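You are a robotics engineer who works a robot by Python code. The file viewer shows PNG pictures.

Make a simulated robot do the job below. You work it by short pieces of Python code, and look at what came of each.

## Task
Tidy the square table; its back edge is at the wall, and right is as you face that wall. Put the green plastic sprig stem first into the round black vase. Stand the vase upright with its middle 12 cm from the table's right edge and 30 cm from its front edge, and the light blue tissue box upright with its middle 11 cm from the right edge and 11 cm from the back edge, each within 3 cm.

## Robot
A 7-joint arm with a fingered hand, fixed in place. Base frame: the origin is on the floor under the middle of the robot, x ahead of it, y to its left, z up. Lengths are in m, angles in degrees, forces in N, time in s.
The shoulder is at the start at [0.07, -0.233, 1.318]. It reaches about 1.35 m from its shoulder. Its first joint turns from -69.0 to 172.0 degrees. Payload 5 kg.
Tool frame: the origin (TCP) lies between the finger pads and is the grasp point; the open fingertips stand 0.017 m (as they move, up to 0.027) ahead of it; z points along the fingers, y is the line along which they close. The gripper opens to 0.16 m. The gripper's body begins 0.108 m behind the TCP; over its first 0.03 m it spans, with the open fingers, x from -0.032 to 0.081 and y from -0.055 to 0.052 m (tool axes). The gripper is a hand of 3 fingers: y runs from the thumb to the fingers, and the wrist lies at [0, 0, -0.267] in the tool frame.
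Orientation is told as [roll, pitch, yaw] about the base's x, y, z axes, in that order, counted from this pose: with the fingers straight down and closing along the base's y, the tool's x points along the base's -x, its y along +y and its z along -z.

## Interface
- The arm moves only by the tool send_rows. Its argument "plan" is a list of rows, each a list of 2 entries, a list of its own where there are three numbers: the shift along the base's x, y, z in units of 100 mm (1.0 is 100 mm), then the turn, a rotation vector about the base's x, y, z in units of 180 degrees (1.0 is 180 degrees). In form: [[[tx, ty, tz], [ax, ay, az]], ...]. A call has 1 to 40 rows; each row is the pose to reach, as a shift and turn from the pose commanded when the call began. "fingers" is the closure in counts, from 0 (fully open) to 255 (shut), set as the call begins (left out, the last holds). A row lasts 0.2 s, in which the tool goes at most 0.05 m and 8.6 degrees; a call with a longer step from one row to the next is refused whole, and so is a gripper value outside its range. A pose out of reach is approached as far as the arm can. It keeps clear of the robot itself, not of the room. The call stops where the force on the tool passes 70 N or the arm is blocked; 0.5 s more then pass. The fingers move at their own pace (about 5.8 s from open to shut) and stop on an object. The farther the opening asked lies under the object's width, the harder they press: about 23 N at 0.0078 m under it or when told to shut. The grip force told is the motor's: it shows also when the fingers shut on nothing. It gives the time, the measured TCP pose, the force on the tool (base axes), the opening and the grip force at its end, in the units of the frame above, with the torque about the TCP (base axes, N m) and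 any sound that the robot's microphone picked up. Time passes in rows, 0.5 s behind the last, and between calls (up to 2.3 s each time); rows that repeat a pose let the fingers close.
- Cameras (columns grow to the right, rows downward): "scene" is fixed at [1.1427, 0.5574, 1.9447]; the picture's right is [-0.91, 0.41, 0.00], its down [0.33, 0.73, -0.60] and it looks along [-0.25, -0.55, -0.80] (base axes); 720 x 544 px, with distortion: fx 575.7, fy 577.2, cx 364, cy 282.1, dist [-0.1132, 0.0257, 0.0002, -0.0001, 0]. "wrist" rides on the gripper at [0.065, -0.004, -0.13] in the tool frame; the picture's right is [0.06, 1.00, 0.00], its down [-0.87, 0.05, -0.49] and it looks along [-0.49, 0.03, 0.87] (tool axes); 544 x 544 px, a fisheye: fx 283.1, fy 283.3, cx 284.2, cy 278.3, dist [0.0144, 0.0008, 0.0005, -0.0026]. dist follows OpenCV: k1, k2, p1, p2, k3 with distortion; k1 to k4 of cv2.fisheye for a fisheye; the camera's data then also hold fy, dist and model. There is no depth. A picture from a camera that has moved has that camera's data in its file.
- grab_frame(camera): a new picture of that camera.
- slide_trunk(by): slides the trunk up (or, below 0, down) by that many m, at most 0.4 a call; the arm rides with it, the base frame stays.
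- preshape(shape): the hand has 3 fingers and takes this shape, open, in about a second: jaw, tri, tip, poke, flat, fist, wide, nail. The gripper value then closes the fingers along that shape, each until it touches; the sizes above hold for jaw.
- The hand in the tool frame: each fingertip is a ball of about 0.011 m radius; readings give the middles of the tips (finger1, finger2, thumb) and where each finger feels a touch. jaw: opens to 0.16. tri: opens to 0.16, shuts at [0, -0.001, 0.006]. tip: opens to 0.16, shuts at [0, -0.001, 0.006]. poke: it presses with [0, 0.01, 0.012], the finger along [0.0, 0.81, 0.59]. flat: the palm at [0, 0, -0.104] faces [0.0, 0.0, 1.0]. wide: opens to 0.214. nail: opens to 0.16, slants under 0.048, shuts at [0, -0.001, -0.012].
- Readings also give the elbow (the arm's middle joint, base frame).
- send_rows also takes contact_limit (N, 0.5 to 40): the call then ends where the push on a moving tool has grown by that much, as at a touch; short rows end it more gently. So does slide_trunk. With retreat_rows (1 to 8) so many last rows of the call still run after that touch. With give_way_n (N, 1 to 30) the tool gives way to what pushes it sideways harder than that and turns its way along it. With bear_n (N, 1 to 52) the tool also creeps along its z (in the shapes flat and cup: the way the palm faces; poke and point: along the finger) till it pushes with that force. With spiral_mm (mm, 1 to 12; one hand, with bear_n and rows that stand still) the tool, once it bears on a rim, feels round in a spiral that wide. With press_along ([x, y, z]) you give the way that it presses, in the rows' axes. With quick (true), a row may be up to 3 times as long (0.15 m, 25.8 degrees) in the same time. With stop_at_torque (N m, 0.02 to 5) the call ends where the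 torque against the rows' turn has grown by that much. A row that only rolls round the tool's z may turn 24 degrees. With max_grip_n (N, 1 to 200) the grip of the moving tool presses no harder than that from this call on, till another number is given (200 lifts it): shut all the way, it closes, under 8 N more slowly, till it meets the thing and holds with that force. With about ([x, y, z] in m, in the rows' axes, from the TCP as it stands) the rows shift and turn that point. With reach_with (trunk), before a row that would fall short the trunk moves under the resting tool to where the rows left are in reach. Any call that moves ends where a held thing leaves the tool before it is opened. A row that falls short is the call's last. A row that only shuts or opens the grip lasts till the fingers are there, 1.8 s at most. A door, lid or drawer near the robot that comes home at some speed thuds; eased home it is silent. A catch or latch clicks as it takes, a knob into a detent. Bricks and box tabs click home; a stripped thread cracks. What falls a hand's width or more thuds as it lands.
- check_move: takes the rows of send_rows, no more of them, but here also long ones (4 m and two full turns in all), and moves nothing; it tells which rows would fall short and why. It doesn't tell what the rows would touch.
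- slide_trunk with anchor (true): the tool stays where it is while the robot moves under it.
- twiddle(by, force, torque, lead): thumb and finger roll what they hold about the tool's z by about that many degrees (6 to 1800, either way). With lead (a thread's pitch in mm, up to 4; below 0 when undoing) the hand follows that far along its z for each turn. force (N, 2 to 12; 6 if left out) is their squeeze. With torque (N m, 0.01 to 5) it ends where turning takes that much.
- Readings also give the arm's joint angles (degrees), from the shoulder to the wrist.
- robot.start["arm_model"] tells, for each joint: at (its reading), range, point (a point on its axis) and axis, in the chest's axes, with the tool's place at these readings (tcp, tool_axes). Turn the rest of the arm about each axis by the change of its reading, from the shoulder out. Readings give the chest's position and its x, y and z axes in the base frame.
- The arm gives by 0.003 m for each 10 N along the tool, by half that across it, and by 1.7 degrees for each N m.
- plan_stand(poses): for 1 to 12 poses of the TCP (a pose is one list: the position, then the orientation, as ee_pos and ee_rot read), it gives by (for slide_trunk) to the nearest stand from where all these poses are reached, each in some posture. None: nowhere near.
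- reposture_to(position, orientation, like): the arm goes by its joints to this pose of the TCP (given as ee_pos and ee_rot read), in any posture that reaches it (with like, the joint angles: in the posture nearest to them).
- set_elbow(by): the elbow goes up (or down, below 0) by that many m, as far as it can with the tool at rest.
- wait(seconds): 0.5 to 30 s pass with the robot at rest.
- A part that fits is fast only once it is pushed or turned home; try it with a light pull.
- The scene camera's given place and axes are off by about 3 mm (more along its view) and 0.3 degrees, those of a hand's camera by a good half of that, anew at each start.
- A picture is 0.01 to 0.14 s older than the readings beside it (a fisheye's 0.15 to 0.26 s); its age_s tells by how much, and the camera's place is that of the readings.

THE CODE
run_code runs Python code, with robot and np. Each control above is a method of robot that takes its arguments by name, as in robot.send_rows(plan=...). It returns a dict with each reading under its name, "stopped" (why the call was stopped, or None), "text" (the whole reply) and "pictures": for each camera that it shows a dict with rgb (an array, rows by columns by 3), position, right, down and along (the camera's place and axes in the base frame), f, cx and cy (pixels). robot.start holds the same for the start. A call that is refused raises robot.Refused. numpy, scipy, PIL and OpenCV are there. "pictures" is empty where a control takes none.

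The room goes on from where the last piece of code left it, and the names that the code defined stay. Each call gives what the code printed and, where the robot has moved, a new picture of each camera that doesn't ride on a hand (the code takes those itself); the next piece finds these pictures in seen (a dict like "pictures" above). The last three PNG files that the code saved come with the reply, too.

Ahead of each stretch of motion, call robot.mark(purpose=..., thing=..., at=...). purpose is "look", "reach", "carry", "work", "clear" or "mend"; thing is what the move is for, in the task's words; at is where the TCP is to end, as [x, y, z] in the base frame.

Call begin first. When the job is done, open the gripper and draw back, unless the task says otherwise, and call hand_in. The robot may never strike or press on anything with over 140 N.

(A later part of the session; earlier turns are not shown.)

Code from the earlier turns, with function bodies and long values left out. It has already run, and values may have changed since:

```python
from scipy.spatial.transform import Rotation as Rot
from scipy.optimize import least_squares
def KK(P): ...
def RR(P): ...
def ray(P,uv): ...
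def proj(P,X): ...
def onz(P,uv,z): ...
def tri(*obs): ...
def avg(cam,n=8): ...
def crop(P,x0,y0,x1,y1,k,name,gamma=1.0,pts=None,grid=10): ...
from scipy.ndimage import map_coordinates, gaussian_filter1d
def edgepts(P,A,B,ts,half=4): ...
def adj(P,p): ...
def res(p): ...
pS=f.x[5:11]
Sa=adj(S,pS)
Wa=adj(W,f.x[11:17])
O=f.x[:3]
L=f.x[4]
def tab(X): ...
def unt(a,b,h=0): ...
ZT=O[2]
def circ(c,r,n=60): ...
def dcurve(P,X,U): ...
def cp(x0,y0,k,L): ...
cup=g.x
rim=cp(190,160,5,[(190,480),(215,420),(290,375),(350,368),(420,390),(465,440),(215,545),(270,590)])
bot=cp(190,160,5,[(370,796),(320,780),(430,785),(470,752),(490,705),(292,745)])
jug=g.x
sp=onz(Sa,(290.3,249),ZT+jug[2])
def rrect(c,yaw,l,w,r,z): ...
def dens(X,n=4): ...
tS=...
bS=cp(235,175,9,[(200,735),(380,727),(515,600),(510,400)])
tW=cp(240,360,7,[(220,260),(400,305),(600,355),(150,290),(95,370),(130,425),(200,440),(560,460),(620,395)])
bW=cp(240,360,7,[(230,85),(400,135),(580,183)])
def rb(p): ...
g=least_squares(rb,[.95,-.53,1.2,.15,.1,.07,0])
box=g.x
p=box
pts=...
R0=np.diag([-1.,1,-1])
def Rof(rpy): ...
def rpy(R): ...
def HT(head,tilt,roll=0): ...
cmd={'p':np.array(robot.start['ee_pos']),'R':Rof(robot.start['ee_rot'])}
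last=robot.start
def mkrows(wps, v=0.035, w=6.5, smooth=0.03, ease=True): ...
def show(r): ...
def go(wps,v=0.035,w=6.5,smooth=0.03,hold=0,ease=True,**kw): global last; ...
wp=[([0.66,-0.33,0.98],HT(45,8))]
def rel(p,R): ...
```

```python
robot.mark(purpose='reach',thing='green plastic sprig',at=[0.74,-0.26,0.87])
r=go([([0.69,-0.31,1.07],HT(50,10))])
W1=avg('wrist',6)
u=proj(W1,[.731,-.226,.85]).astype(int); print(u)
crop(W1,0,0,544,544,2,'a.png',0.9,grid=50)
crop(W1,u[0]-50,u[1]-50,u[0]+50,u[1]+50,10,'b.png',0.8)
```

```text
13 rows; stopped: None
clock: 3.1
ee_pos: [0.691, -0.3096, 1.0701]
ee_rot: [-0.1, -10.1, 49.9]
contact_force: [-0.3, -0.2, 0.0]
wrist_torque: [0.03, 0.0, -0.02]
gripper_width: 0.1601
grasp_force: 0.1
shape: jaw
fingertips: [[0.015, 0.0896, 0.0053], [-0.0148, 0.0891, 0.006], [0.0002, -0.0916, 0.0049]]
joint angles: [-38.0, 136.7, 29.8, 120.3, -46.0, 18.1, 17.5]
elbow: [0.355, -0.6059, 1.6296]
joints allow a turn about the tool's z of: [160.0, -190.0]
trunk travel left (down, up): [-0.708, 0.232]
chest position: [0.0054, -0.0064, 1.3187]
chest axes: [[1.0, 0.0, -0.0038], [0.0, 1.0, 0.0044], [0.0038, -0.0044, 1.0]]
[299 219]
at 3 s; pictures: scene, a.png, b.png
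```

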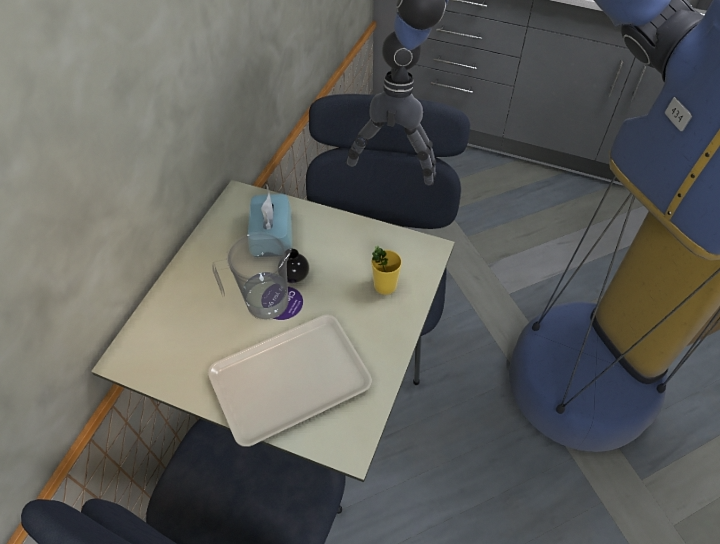

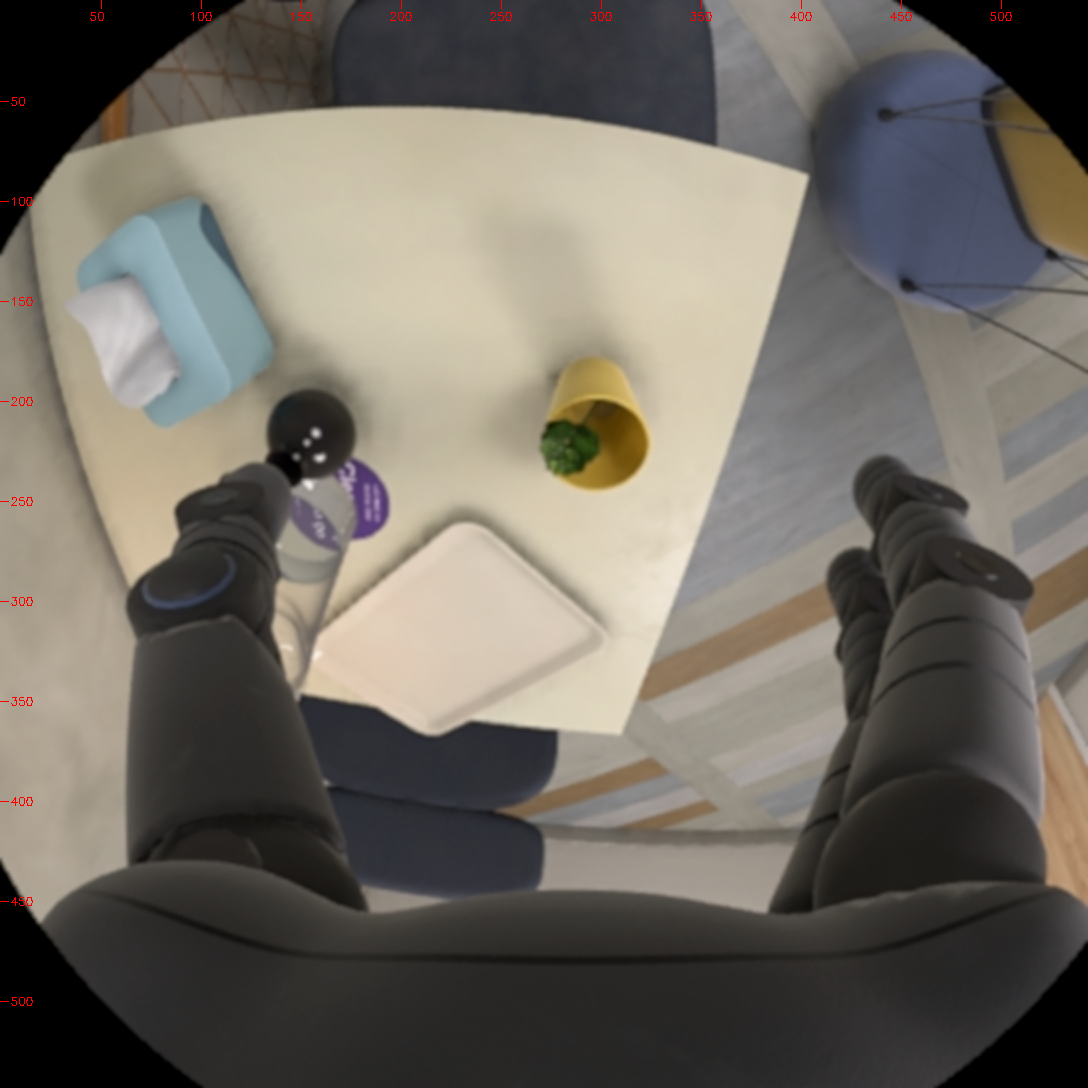

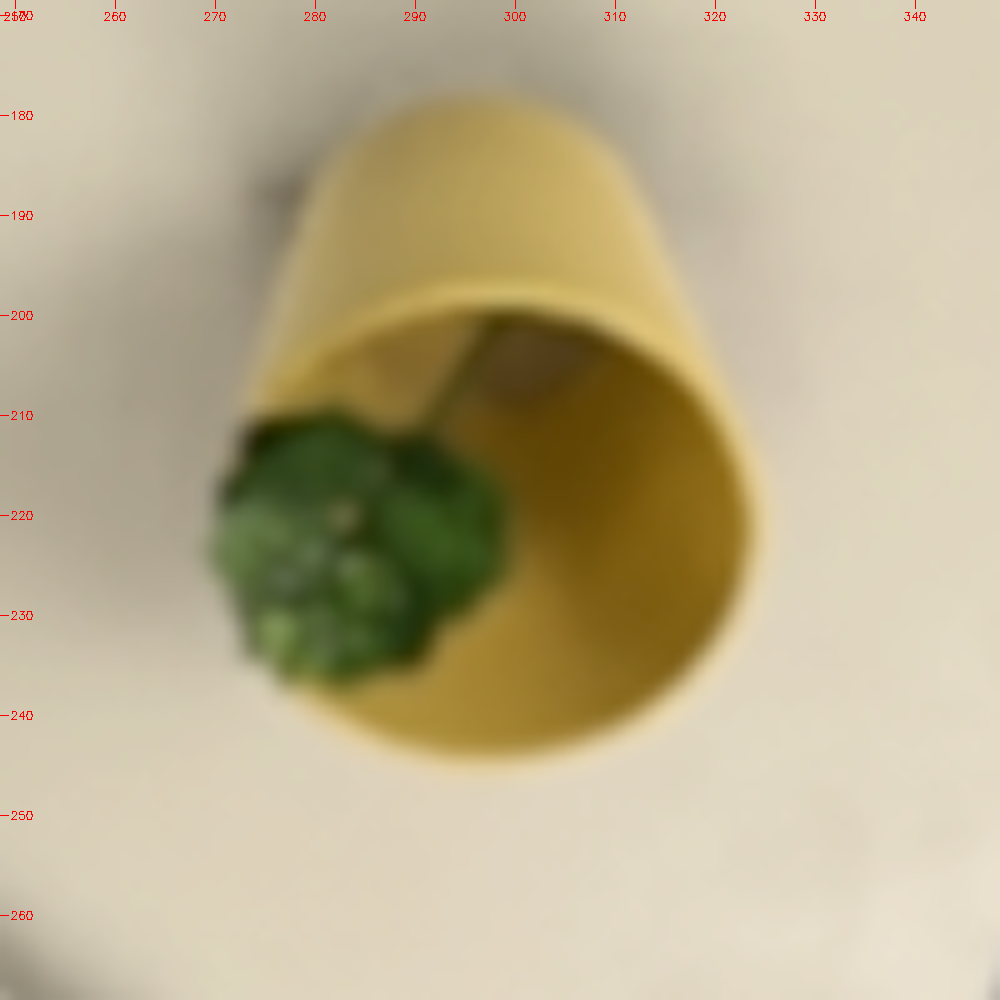

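```python
print(tri((Sa,(376.5,247)),(W1,(277.5,232))))
print('rim',tri((Sa,(386.2,261.2)),(W1,(297.8,220.8))))
print('corner',tri((Sa,(454,241.5)),(W1,(404,87))))
print('vase',tri((Sa,(293,267.2)),(W1,(155,216.5))))
def plane(P,u1,u2):
    n=np.cross(ray(P,u1),ray(P,u2)); n/=np.linalg.norm(n); return n,n@P['position']
n1,d1=plane(Sa,(384.3,270.5),(376.5,247)); n2,d2=plane(W1,(297.7,200.5),(277.5,232))
for z in (.755,.8,.85,.87,.89,.91): print(np.linalg.solve([n1,n2,[0,0,1]],[d1,d2,z]))
print(np.degrees(np.arccos(abs(n1@n2))))
crop(W1,115,180,205,290,9,'a.png',0.55)
```

```text
(array([ 0.75  , -0.2458,  0.8919]), [array([-0.3, -0.1]), array([ 0.7, -0.1])])
rim (array([ 0.7328, -0.2257,  0.8517]), [array([-0.3, -0. ]), array([ 0.6, -0.1])])
corner (array([ 0.4964, -0.2813,  0.7531]), [array([-0.2,  0.1]), array([ 0.3, -0.1])])
vase (array([ 0.9341, -0.3512,  0.7893]), [array([0.1, 0.1]), array([-0.2,  0. ])])
[ 0.723  -0.2209  0.755 ]
[ 0.7315 -0.2295  0.8   ]
[ 0.7411 -0.239   0.85  ]
[ 0.7449 -0.2428  0.87  ]
[ 0.7487 -0.2466  0.89  ]
[ 0.7525 -0.2504  0.91  ]
53.34610663447084
at 3 s; pictures: a.png
```

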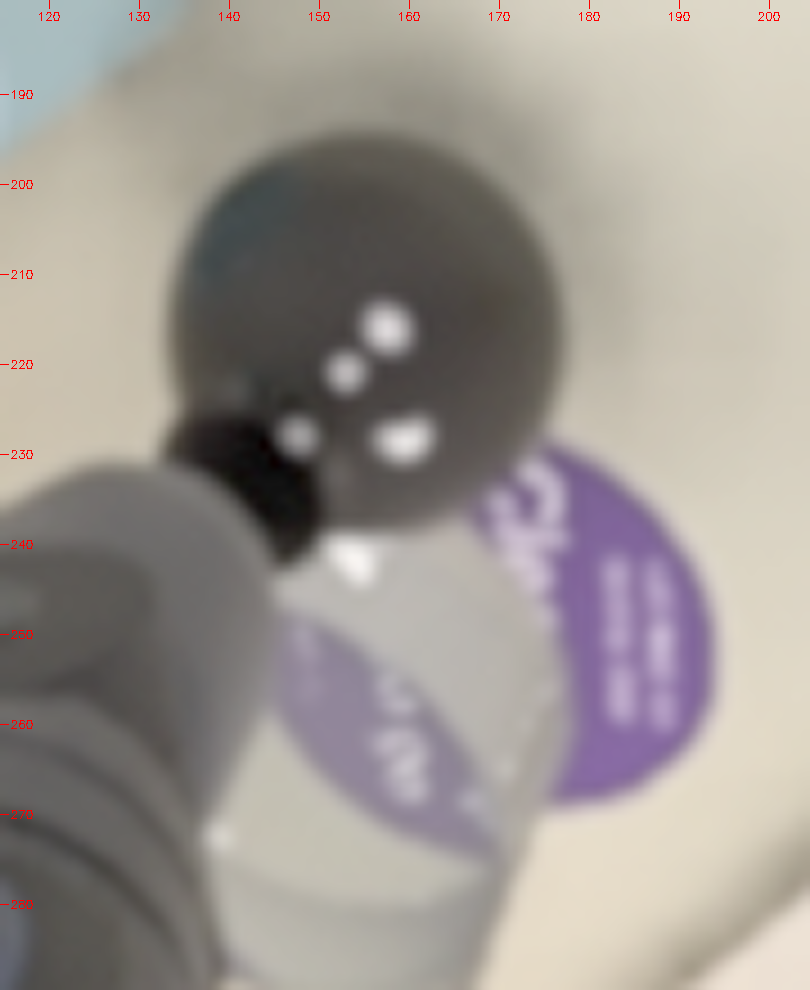

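```python
r=robot.slide_trunk(by=-0.1); show(r)
cmd['p']=cmd['p']+[0,0,-.1]
W2=avg('wrist',8)
u=proj(W2,[.735,-.23,.85]).astype(int); print(u)
crop(W2,0,0,544,544,2,'a.png',0.9,grid=50)
crop(W2,u[0]-55,u[1]-55,u[0]+45,u[1]+45,10,'b.png',0.7)
```

```text
clock: 4.8
ee_pos: [0.6902, -0.3096, 0.9722]
ee_rot: [0.0, -10.1, 49.9]
contact_force: [0.2, 0.3, -0.4]
wrist_torque: [-0.04, -0.02, -0.04]
gripper_width: 0.1601
grasp_force: 0.1
shape: jaw
fingertips: [[0.015, 0.0896, 0.0053], [-0.0148, 0.0891, 0.006], [0.0002, -0.0916, 0.0049]]
joint angles: [-38.0, 136.7, 29.8, 120.2, -46.0, 18.2, 17.4]
elbow: [0.3561, -0.6058, 1.5306]
trunk travel left (down, up): [-0.608, 0.332]
chest position: [0.0042, -0.0061, 1.2174]
chest axes: [[1.0, 0.0, -0.0035], [0.0, 1.0, 0.0044], [0.0035, -0.0044, 1.0]]
[296 263]
at 5 s; pictures: scene, a.png, b.png
```

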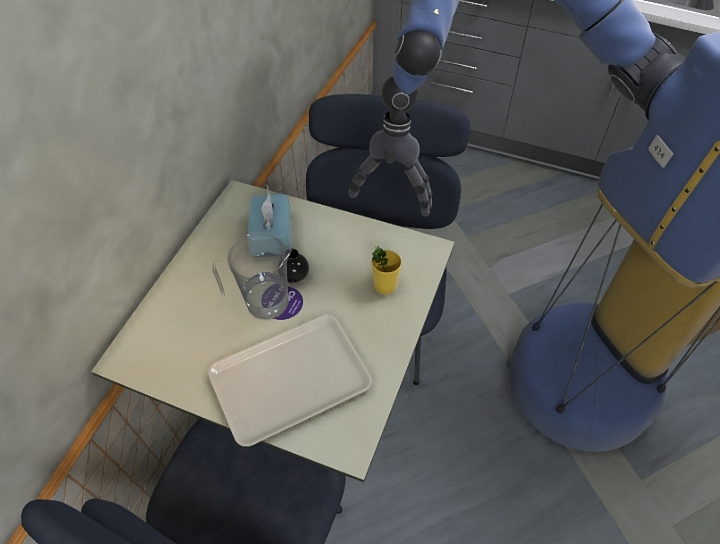

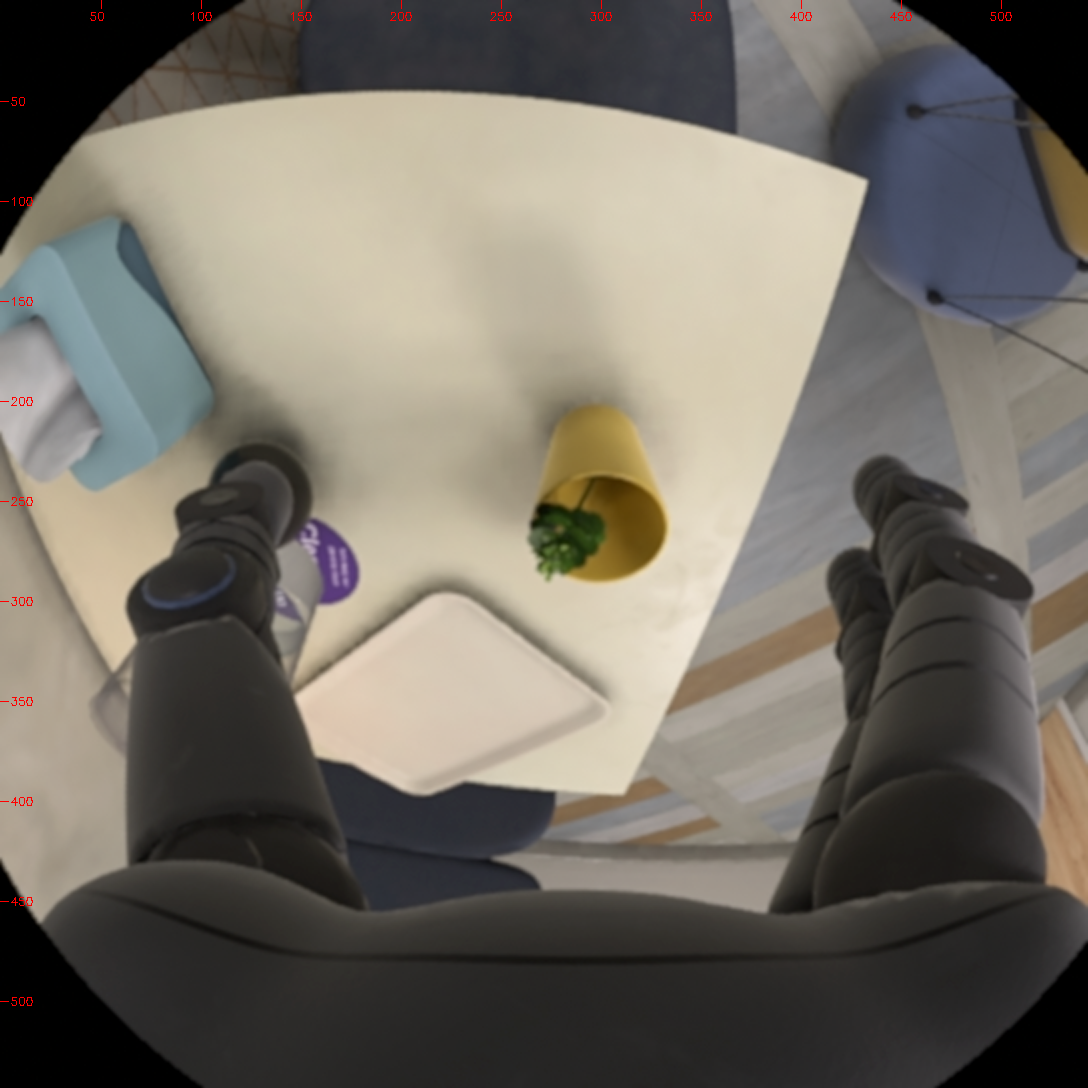

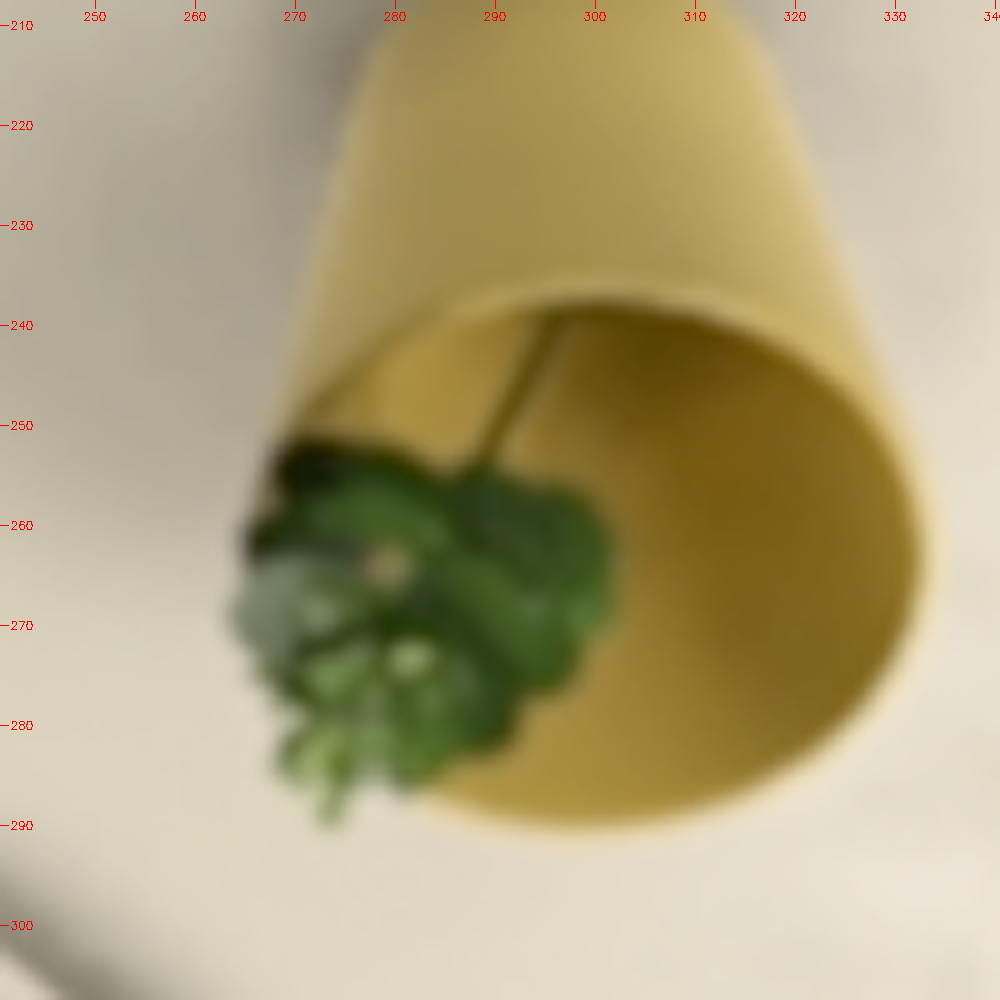

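```python
top,e=tri((Sa,(376.5,247)),(W1,(277.5,232)),(W2,(273,284)));print(top,e)
print('rim',tri((Sa,(386.2,261.2)),(W1,(297.8,220.8)),(W2,(299.3,263.5))))
print('corner',tri((Sa,(454,241.5)),(W1,(404,87)),(W2,(434,90))))
n3,d3=plane(W2,(296,239.5),(273.5,284))
def axis_at(z): return np.r_[np.linalg.lstsq(np.array([n1,n2,n3])[:,:2],np.array([d1-n1[2]*z,d2-n2[2]*z,d3-n3[2]*z]),rcond=None)[0],z]
for z in (.755,.85,.87,.89): print(axis_at(z))
Rg=HT(45,0,11); G=axis_at(.870)-0.006*Rg[:,2]; print(G)
robot.mark(purpose='reach',thing='green plastic sprig',at=list(map(float,G)))
r=go([(G-0.05*Rg[:,2],Rg)],v=.012,w=3,fingers=160)
W3=avg('wrist',8)
u=proj(W3,axis_at(.87)).astype(int); print(u)
crop(W3,0,0,544,544,2,'a.png',0.9,grid=50)
crop(W3,u[0]-70,u[1]-70,u[0]+70,u[1]+70,7,'b.png',0.7,pts=[axis_at(z) for z in np.arange(.76,.9,.01)])
```

```text
[ 0.75   -0.2468  0.8906] [array([-0.5,  0. ]), array([ 0.2, -1.2]), array([1. , 1.4])]
rim (array([ 0.7327, -0.2267,  0.8503]), [array([-0.5,  0. ]), array([ 0.2, -1.1]), array([0.9, 1.2])])
corner (array([ 0.4951, -0.2823,  0.7517]), [array([ 0., -0.]), array([ 0.3, -1.1]), array([-0.5,  1.4])])
[ 0.723  -0.2214  0.755 ]
[ 0.741  -0.2398  0.85  ]
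[ 0.7448 -0.2437  0.87  ]
[ 0.7486 -0.2476  0.89  ]
[ 0.7456 -0.2445  0.8759]
11 rows; stopped: None
clock: 8.2
ee_pos: [0.7528, -0.2505, 0.9264]
ee_rot: [11.0, -0.2, 45.2]
contact_force: [-0.3, -0.2, 0.7]
wrist_torque: [-0.01, -0.01, 0.0]
gripper_width: 0.0598
grasp_force: 0.0
shape: jaw
fingertips: [[0.0149, 0.0406, 0.0065], [-0.0155, 0.04, 0.0057], [0.0003, -0.0414, 0.0057]]
joint angles: [-53.6, 145.7, 40.2, 103.1, -53.2, 32.8, 19.1]
elbow: [0.475, -0.5306, 1.4768]
joints allow a turn about the tool's z of: [160.0, -190.0]
trunk travel left (down, up): [-0.608, 0.332]
chest position: [0.005, -0.0047, 1.2181]
chest axes: [[1.0, 0.0, -0.0046], [0.0, 1.0, 0.004], [0.0046, -0.004, 1.0]]
[281 224]
at 8 s; pictures: scene, a.png, b.png
```

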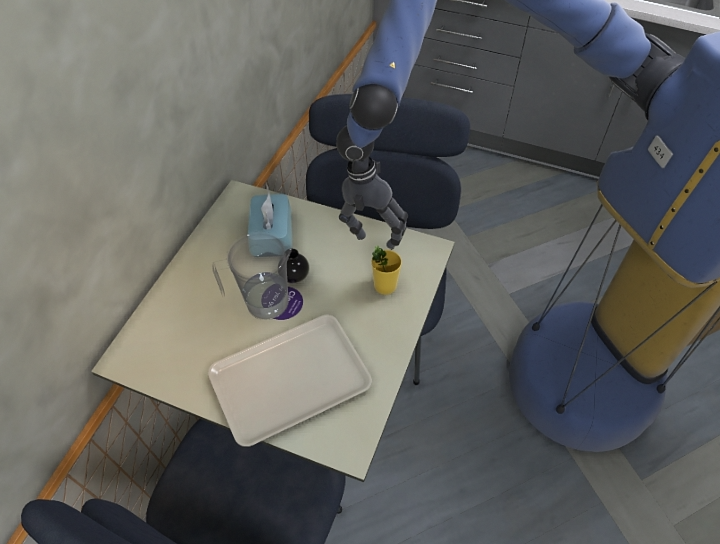

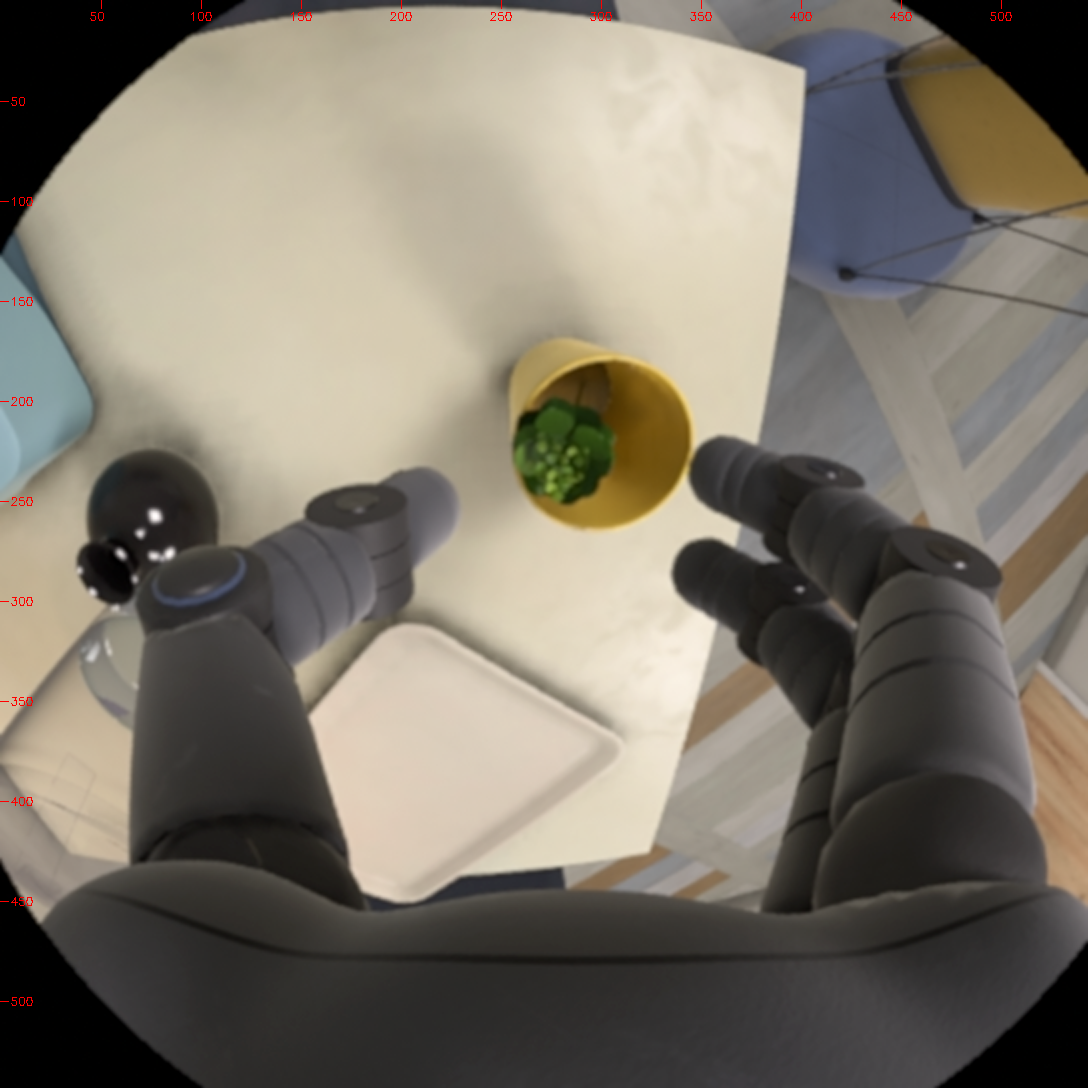

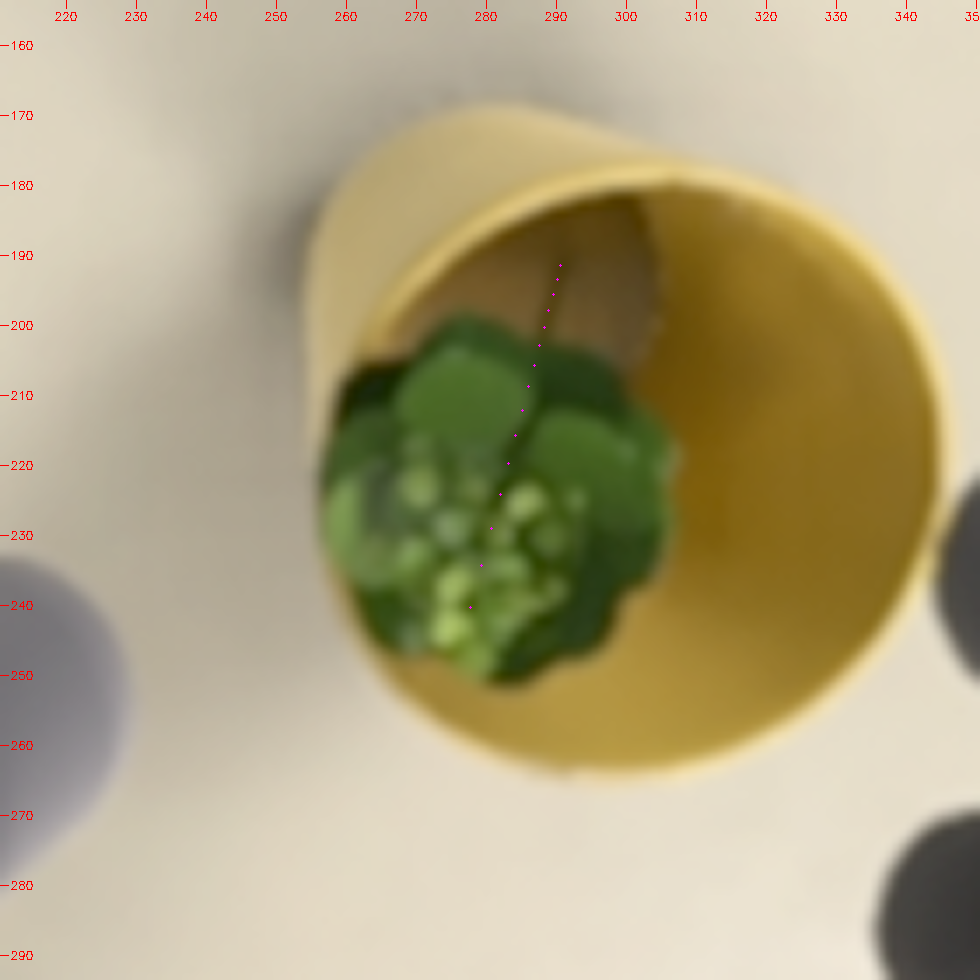

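```python
def tipsW(r): return np.array(r['ee_pos'])+np.array(r['fingertips'])@Rof(r['ee_rot']).T
def sph(P,c,rad,n=40):
    d=np.array(c)-P['position']; d/=np.linalg.norm(d); a=np.cross(d,[.3,.5,.1]); a/=np.linalg.norm(a); b=np.cross(d,a)
    t=np.linspace(0,2*np.pi,n,endpoint=False); return c+rad*(np.cos(t)[:,None]*a+np.sin(t)[:,None]*b)
crop(W3,170,160,400,330,5,'a.png',0.8,pts=np.vstack([sph(W3,c,.011) for c in tipsW(last)]+[circ([.7327,-.2267,.851],.038)]))
crop(W3,25,210,125,320,9,'b.png',0.5)
print(robot.check_move(plan=[rel(G,Rg),rel(G+[0.01,-.01,.13],HT(45,0,0)),rel([.92,-.36,1.0],HT(30,8,-4)),rel([.925,-.358,.9],HT(30,8,-4))])['text'])
```

```text
every row is in reach
fingertips at the last pose, as now bent (base frame): [[0.893, -0.33, 0.891], [0.919, -0.315, 0.895], [0.946, -0.393, 0.9]]
at 8 s; pictures: scene, a.png, b.png
```

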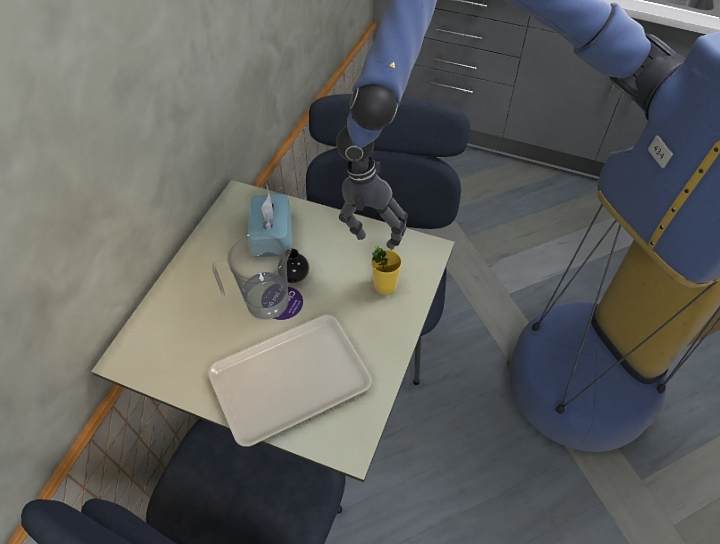

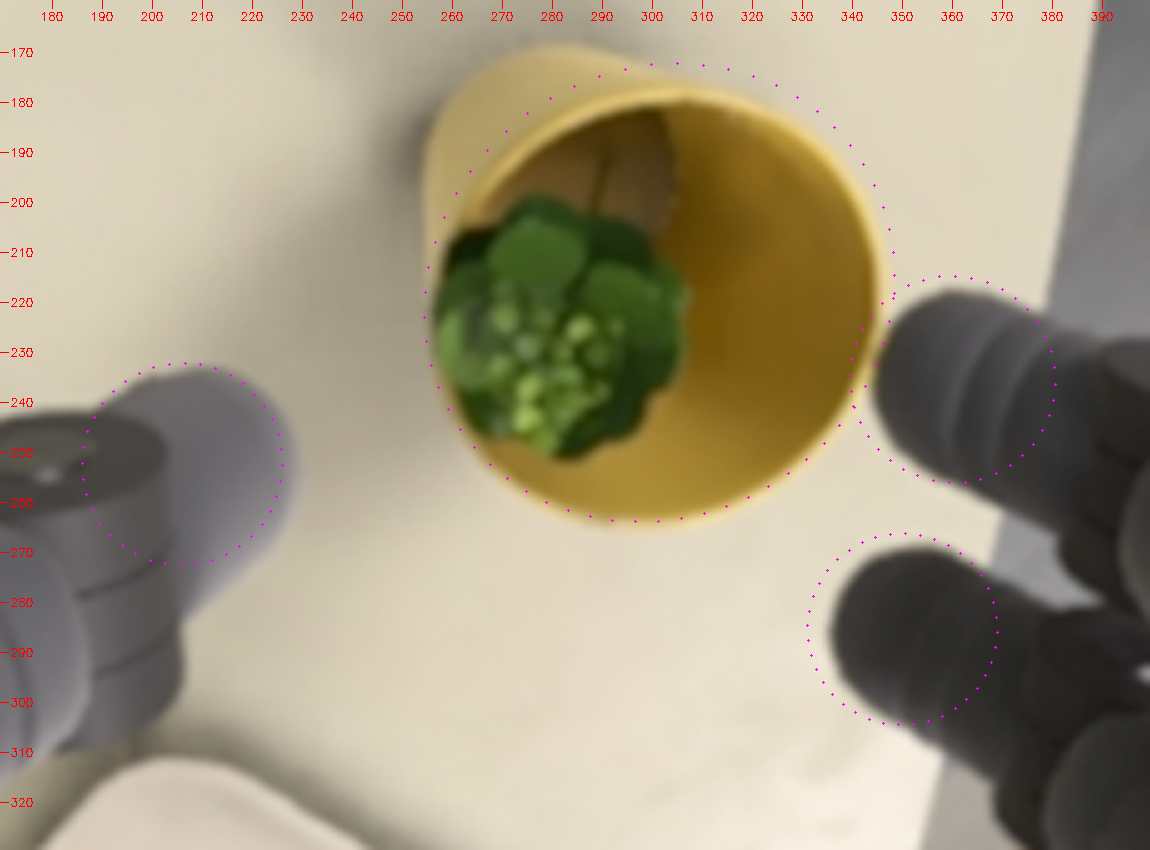

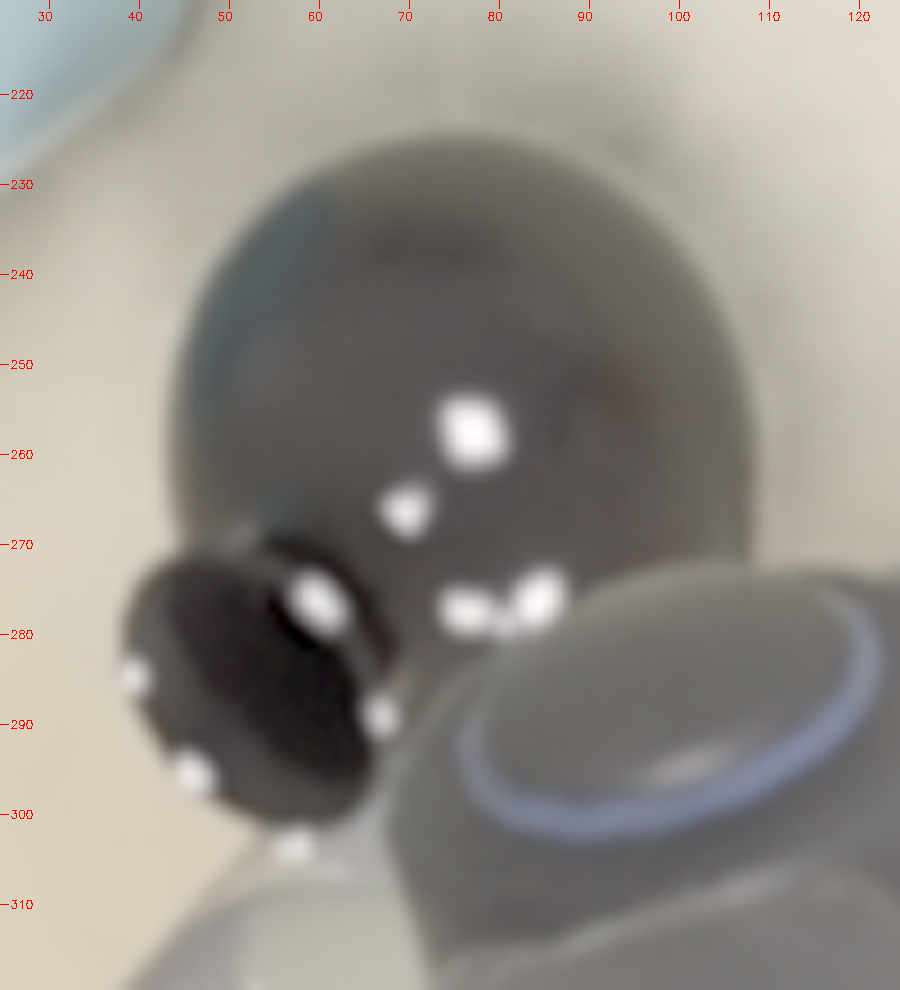

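```python
cmd['p']=cmd['p']+[0.0004,0.0005,0.0016]
G=axis_at(.869)-0.006*Rg[:,2]-0.001*Rg[:,1]
r=go([(G,Rg)],v=.01,fingers=180,contact_limit=4)
if not r['stopped']:
    r=robot.send_rows(plan=[[[0,0,0],[0,0,0]]]*3,fingers=255,max_grip_n=6); last=r; show(r)
W4=avg('wrist',6); S4=adj(avg('scene',6),pS)
crop(W4,200,160,380,330,6,'a.png',0.7)
crop(S4,345,215,420,300,11,'b.png',0.7)
```

```text
8 rows; stopped: None
clock: 10.9
ee_pos: [0.7454, -0.2461, 0.8746]
ee_rot: [11.0, -0.2, 45.2]
contact_force: [-0.2, -0.5, 0.2]
wrist_torque: [0.0, 0.0, 0.0]
gripper_width: 0.0478
grasp_force: 0.1
shape: jaw
fingertips: [[0.0156, 0.0335, 0.0055], [-0.0154, 0.0339, 0.0058], [-0.0007, -0.0363, 0.005]]
joint angles: [-57.3, 145.9, 39.5, 103.9, -50.3, 28.9, 20.4]
elbow: [0.4871, -0.528, 1.4502]
joints allow a turn about the tool's z of: [150.0, -190.0]
trunk travel left (down, up): [-0.608, 0.332]
chest position: [0.005, -0.0048, 1.2181]
chest axes: [[1.0, 0.0, -0.0047], [0.0, 1.0, 0.004], [0.0047, -0.004, 1.0]]
clock: 13.8
ee_pos: [0.7459, -0.2457, 0.8747]
ee_rot: [11.0, -0.2, 45.2]
contact_force: [0.4, 0.6, 0.8]
mean force: [0.0, -0.16, 0.47]
wrist_torque: [0.0, -0.02, -0.02]
gripper_width: 0.0207
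grasp_force: 4.1
shape: jaw
fingertips: [[0.0154, 0.0076, 0.0064], [-0.0148, 0.0234, 0.0062], [-0.0006, -0.0246, 0.004]]
touch: [-, [-0.0125, 0.0146, 0.0106], [-0.0064, -0.0193, 0.0117]]
joint angles: [-57.3, 145.9, 39.6, 103.8, -50.3, 28.9, 20.4]
elbow: [0.4898, -0.5278, 1.4524]
joints allow a turn about the tool's z of: [150.0, -190.0]
trunk travel left (down, up): [-0.608, 0.332]
chest position: [0.0049, -0.0047, 1.2181]
chest axes: [[1.0, 0.0, -0.0046], [0.0, 1.0, 0.004], [0.0046, -0.004, 1.0]]
at 14 s; pictures: scene, a.png, b.png
```

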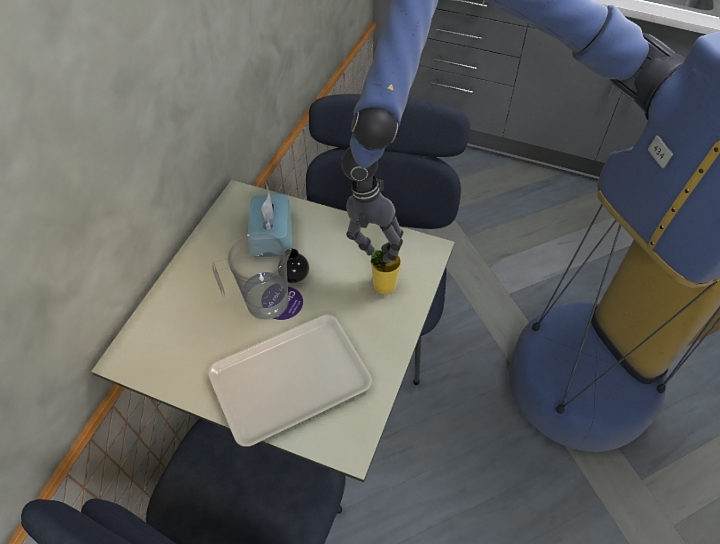

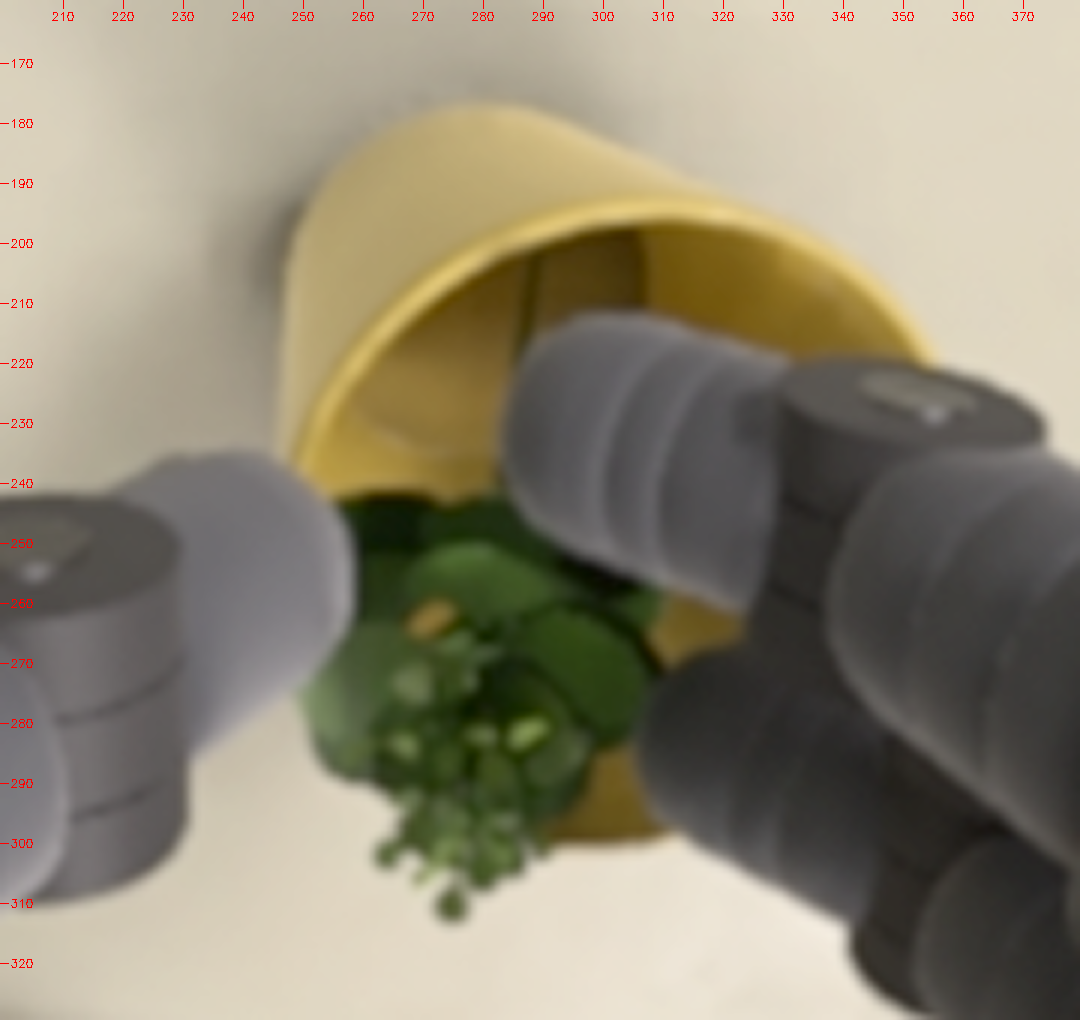

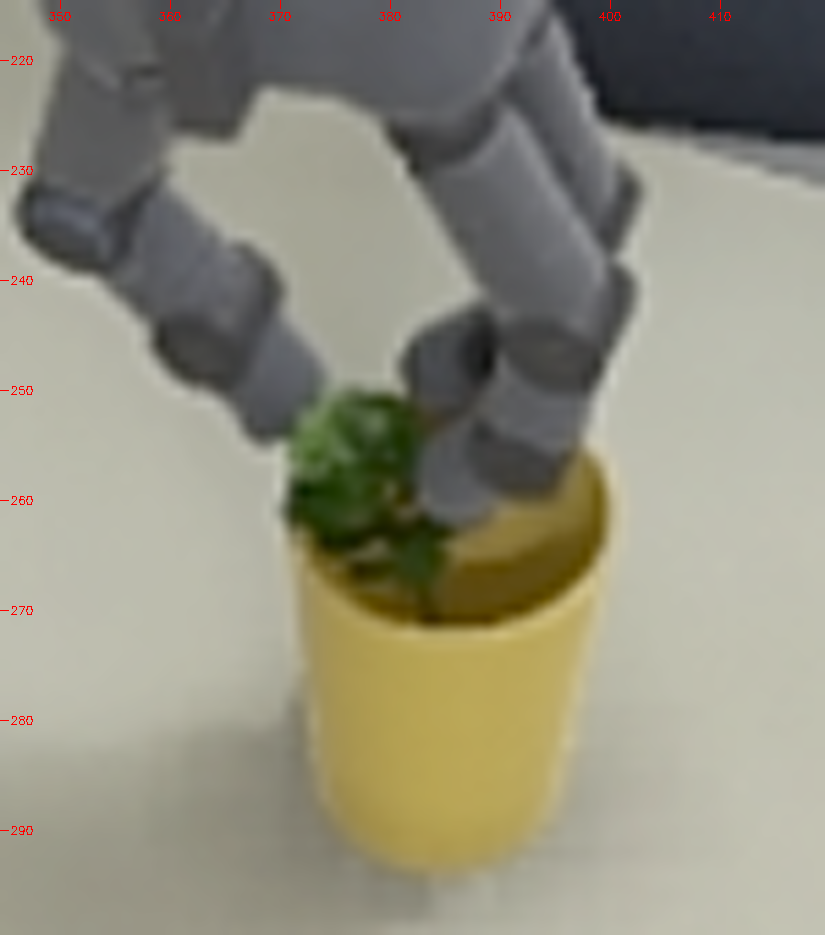

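```python
def totool(r,X): return (np.array(X)-np.array(r['ee_pos']))@Rof(r['ee_rot'])
def tobase(r,X): return np.array(r['ee_pos'])+np.array(X)@Rof(r['ee_rot']).T
X,e=tri((S4,(374.5,254)),(W4,(276,301))); print(X,e,totool(last,X))
foot=axis_at(.757); ax=(X-foot)/np.linalg.norm(X-foot); print(ax,np.linalg.norm(X-foot))
print(last['touch'])
for c in [[-0.0125, 0.0146, 0.0106], [-0.0064, -0.0193, 0.0117]]+last['fingertips']:
    B=tobase(last,c); d=B-foot; print(B,'along',d@ax,'rad',np.linalg.norm(d-(d@ax)*ax),'cup rad',np.hypot(B[0]-.7337,B[1]+.2277))
cs=np.vstack([sph(W4,tobase(last,c),.001,12) for c in [[-0.0125, 0.0146, 0.0106], [-0.0064, -0.0193, 0.0117]]]+[sph(W4,c,.011) for c in tipsW(last)])
crop(W4,220,190,350,330,8,'a.png',0.6,pts=cs)
```

```text
[ 0.7607 -0.2344  0.8836] [array([-0.4, -0. ]), array([ 1.7, -0.6])] [-0.0185 -0.0008 -0.0091]
[ 0.2819 -0.095   0.9547] 0.13258223489266133
[None, [-0.0125, 0.0146, 0.0106], [-0.0064, -0.0193, 0.0117]]
[ 0.7431 -0.2253  0.8671] along 0.11104925332646721 rad 0.014109254407304195 cup rad 0.009725958645679026
[ 0.7623 -0.2529  0.8596] along 0.11185274314528507 rad 0.022214636217709728 cup rad 0.038121192338796316
[ 0.7289 -0.2505  0.8698] along 0.11200261831220197 rad 0.032224999279526274 cup rad 0.023297782787628972
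[ 0.7392 -0.2182  0.8731] along 0.11500083264187896 rad 0.02292126328598283 cup rad 0.01099571853946515
[ 0.7629 -0.2617  0.8661] along 0.11910110303603291 rad 0.02963523667810186 cup rad 0.0448652950518912
at 14 s; pictures: a.png
```

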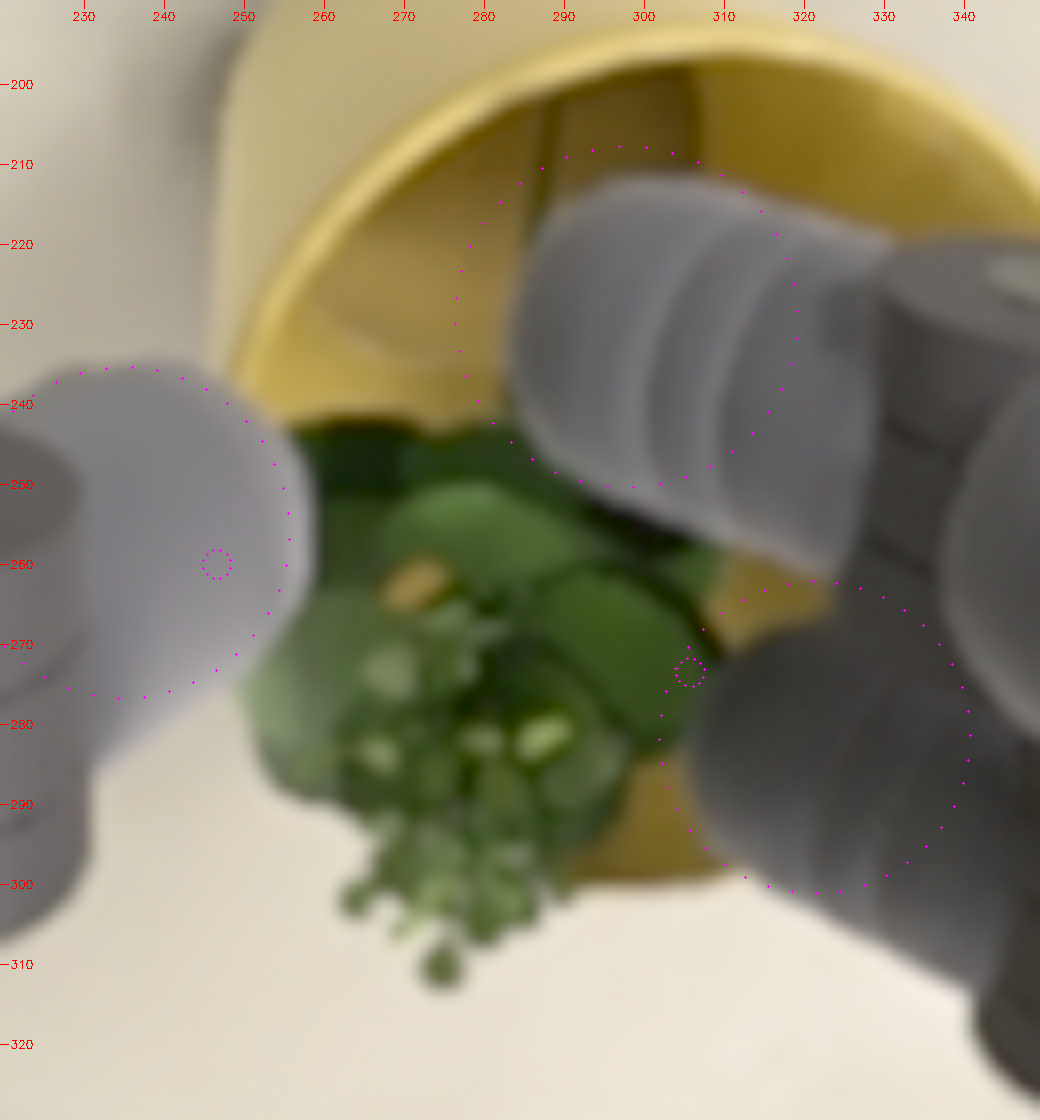

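```python
robot.mark(purpose='carry',thing='green plastic sprig',at=[0.93,-0.355,0.9])
r4=last
r=go([(cmd['p']+[0,0,.03],Rg)],v=.008)
W5=avg('wrist',6); S5=adj(avg('scene',6),pS)
crop(W5,200,160,380,330,6,'a.png',0.7)
crop(S5,345,215,420,300,11,'b.png',0.7)
```

```text
6 rows; stopped: stopped in row 4: the held thing left the tool; the commanded pose is now the measured one
clock: 14.9
ee_pos: [0.7448, -0.2446, 0.8939]
ee_rot: [11.0, -0.3, 45.2]
contact_force: [0.6, 0.4, 0.2]
wrist_torque: [0.0, 0.01, 0.02]
gripper_width: 0.0064
grasp_force: 0.0
shape: jaw
fingertips: [[0.0154, 0.0071, 0.0065], [-0.0147, 0.0157, 0.0073], [-0.0003, -0.0191, 0.0057]]
joint angles: [-56.3, 145.5, 40.4, 104.0, -51.7, 29.9, 20.1]
elbow: [0.4831, -0.5299, 1.4595]
joints allow a turn about the tool's z of: [150.0, -190.0]
trunk travel left (down, up): [-0.609, 0.331]
chest position: [0.0047, -0.0047, 1.2187]
chest axes: [[1.0, 0.0001, -0.0044], [0.0, 1.0, 0.004], [0.0044, -0.004, 1.0]]
stopped in row 4: the held thing left the tool; the commanded pose is now the measured one
at 15 s; pictures: scene, a.png, b.png
```

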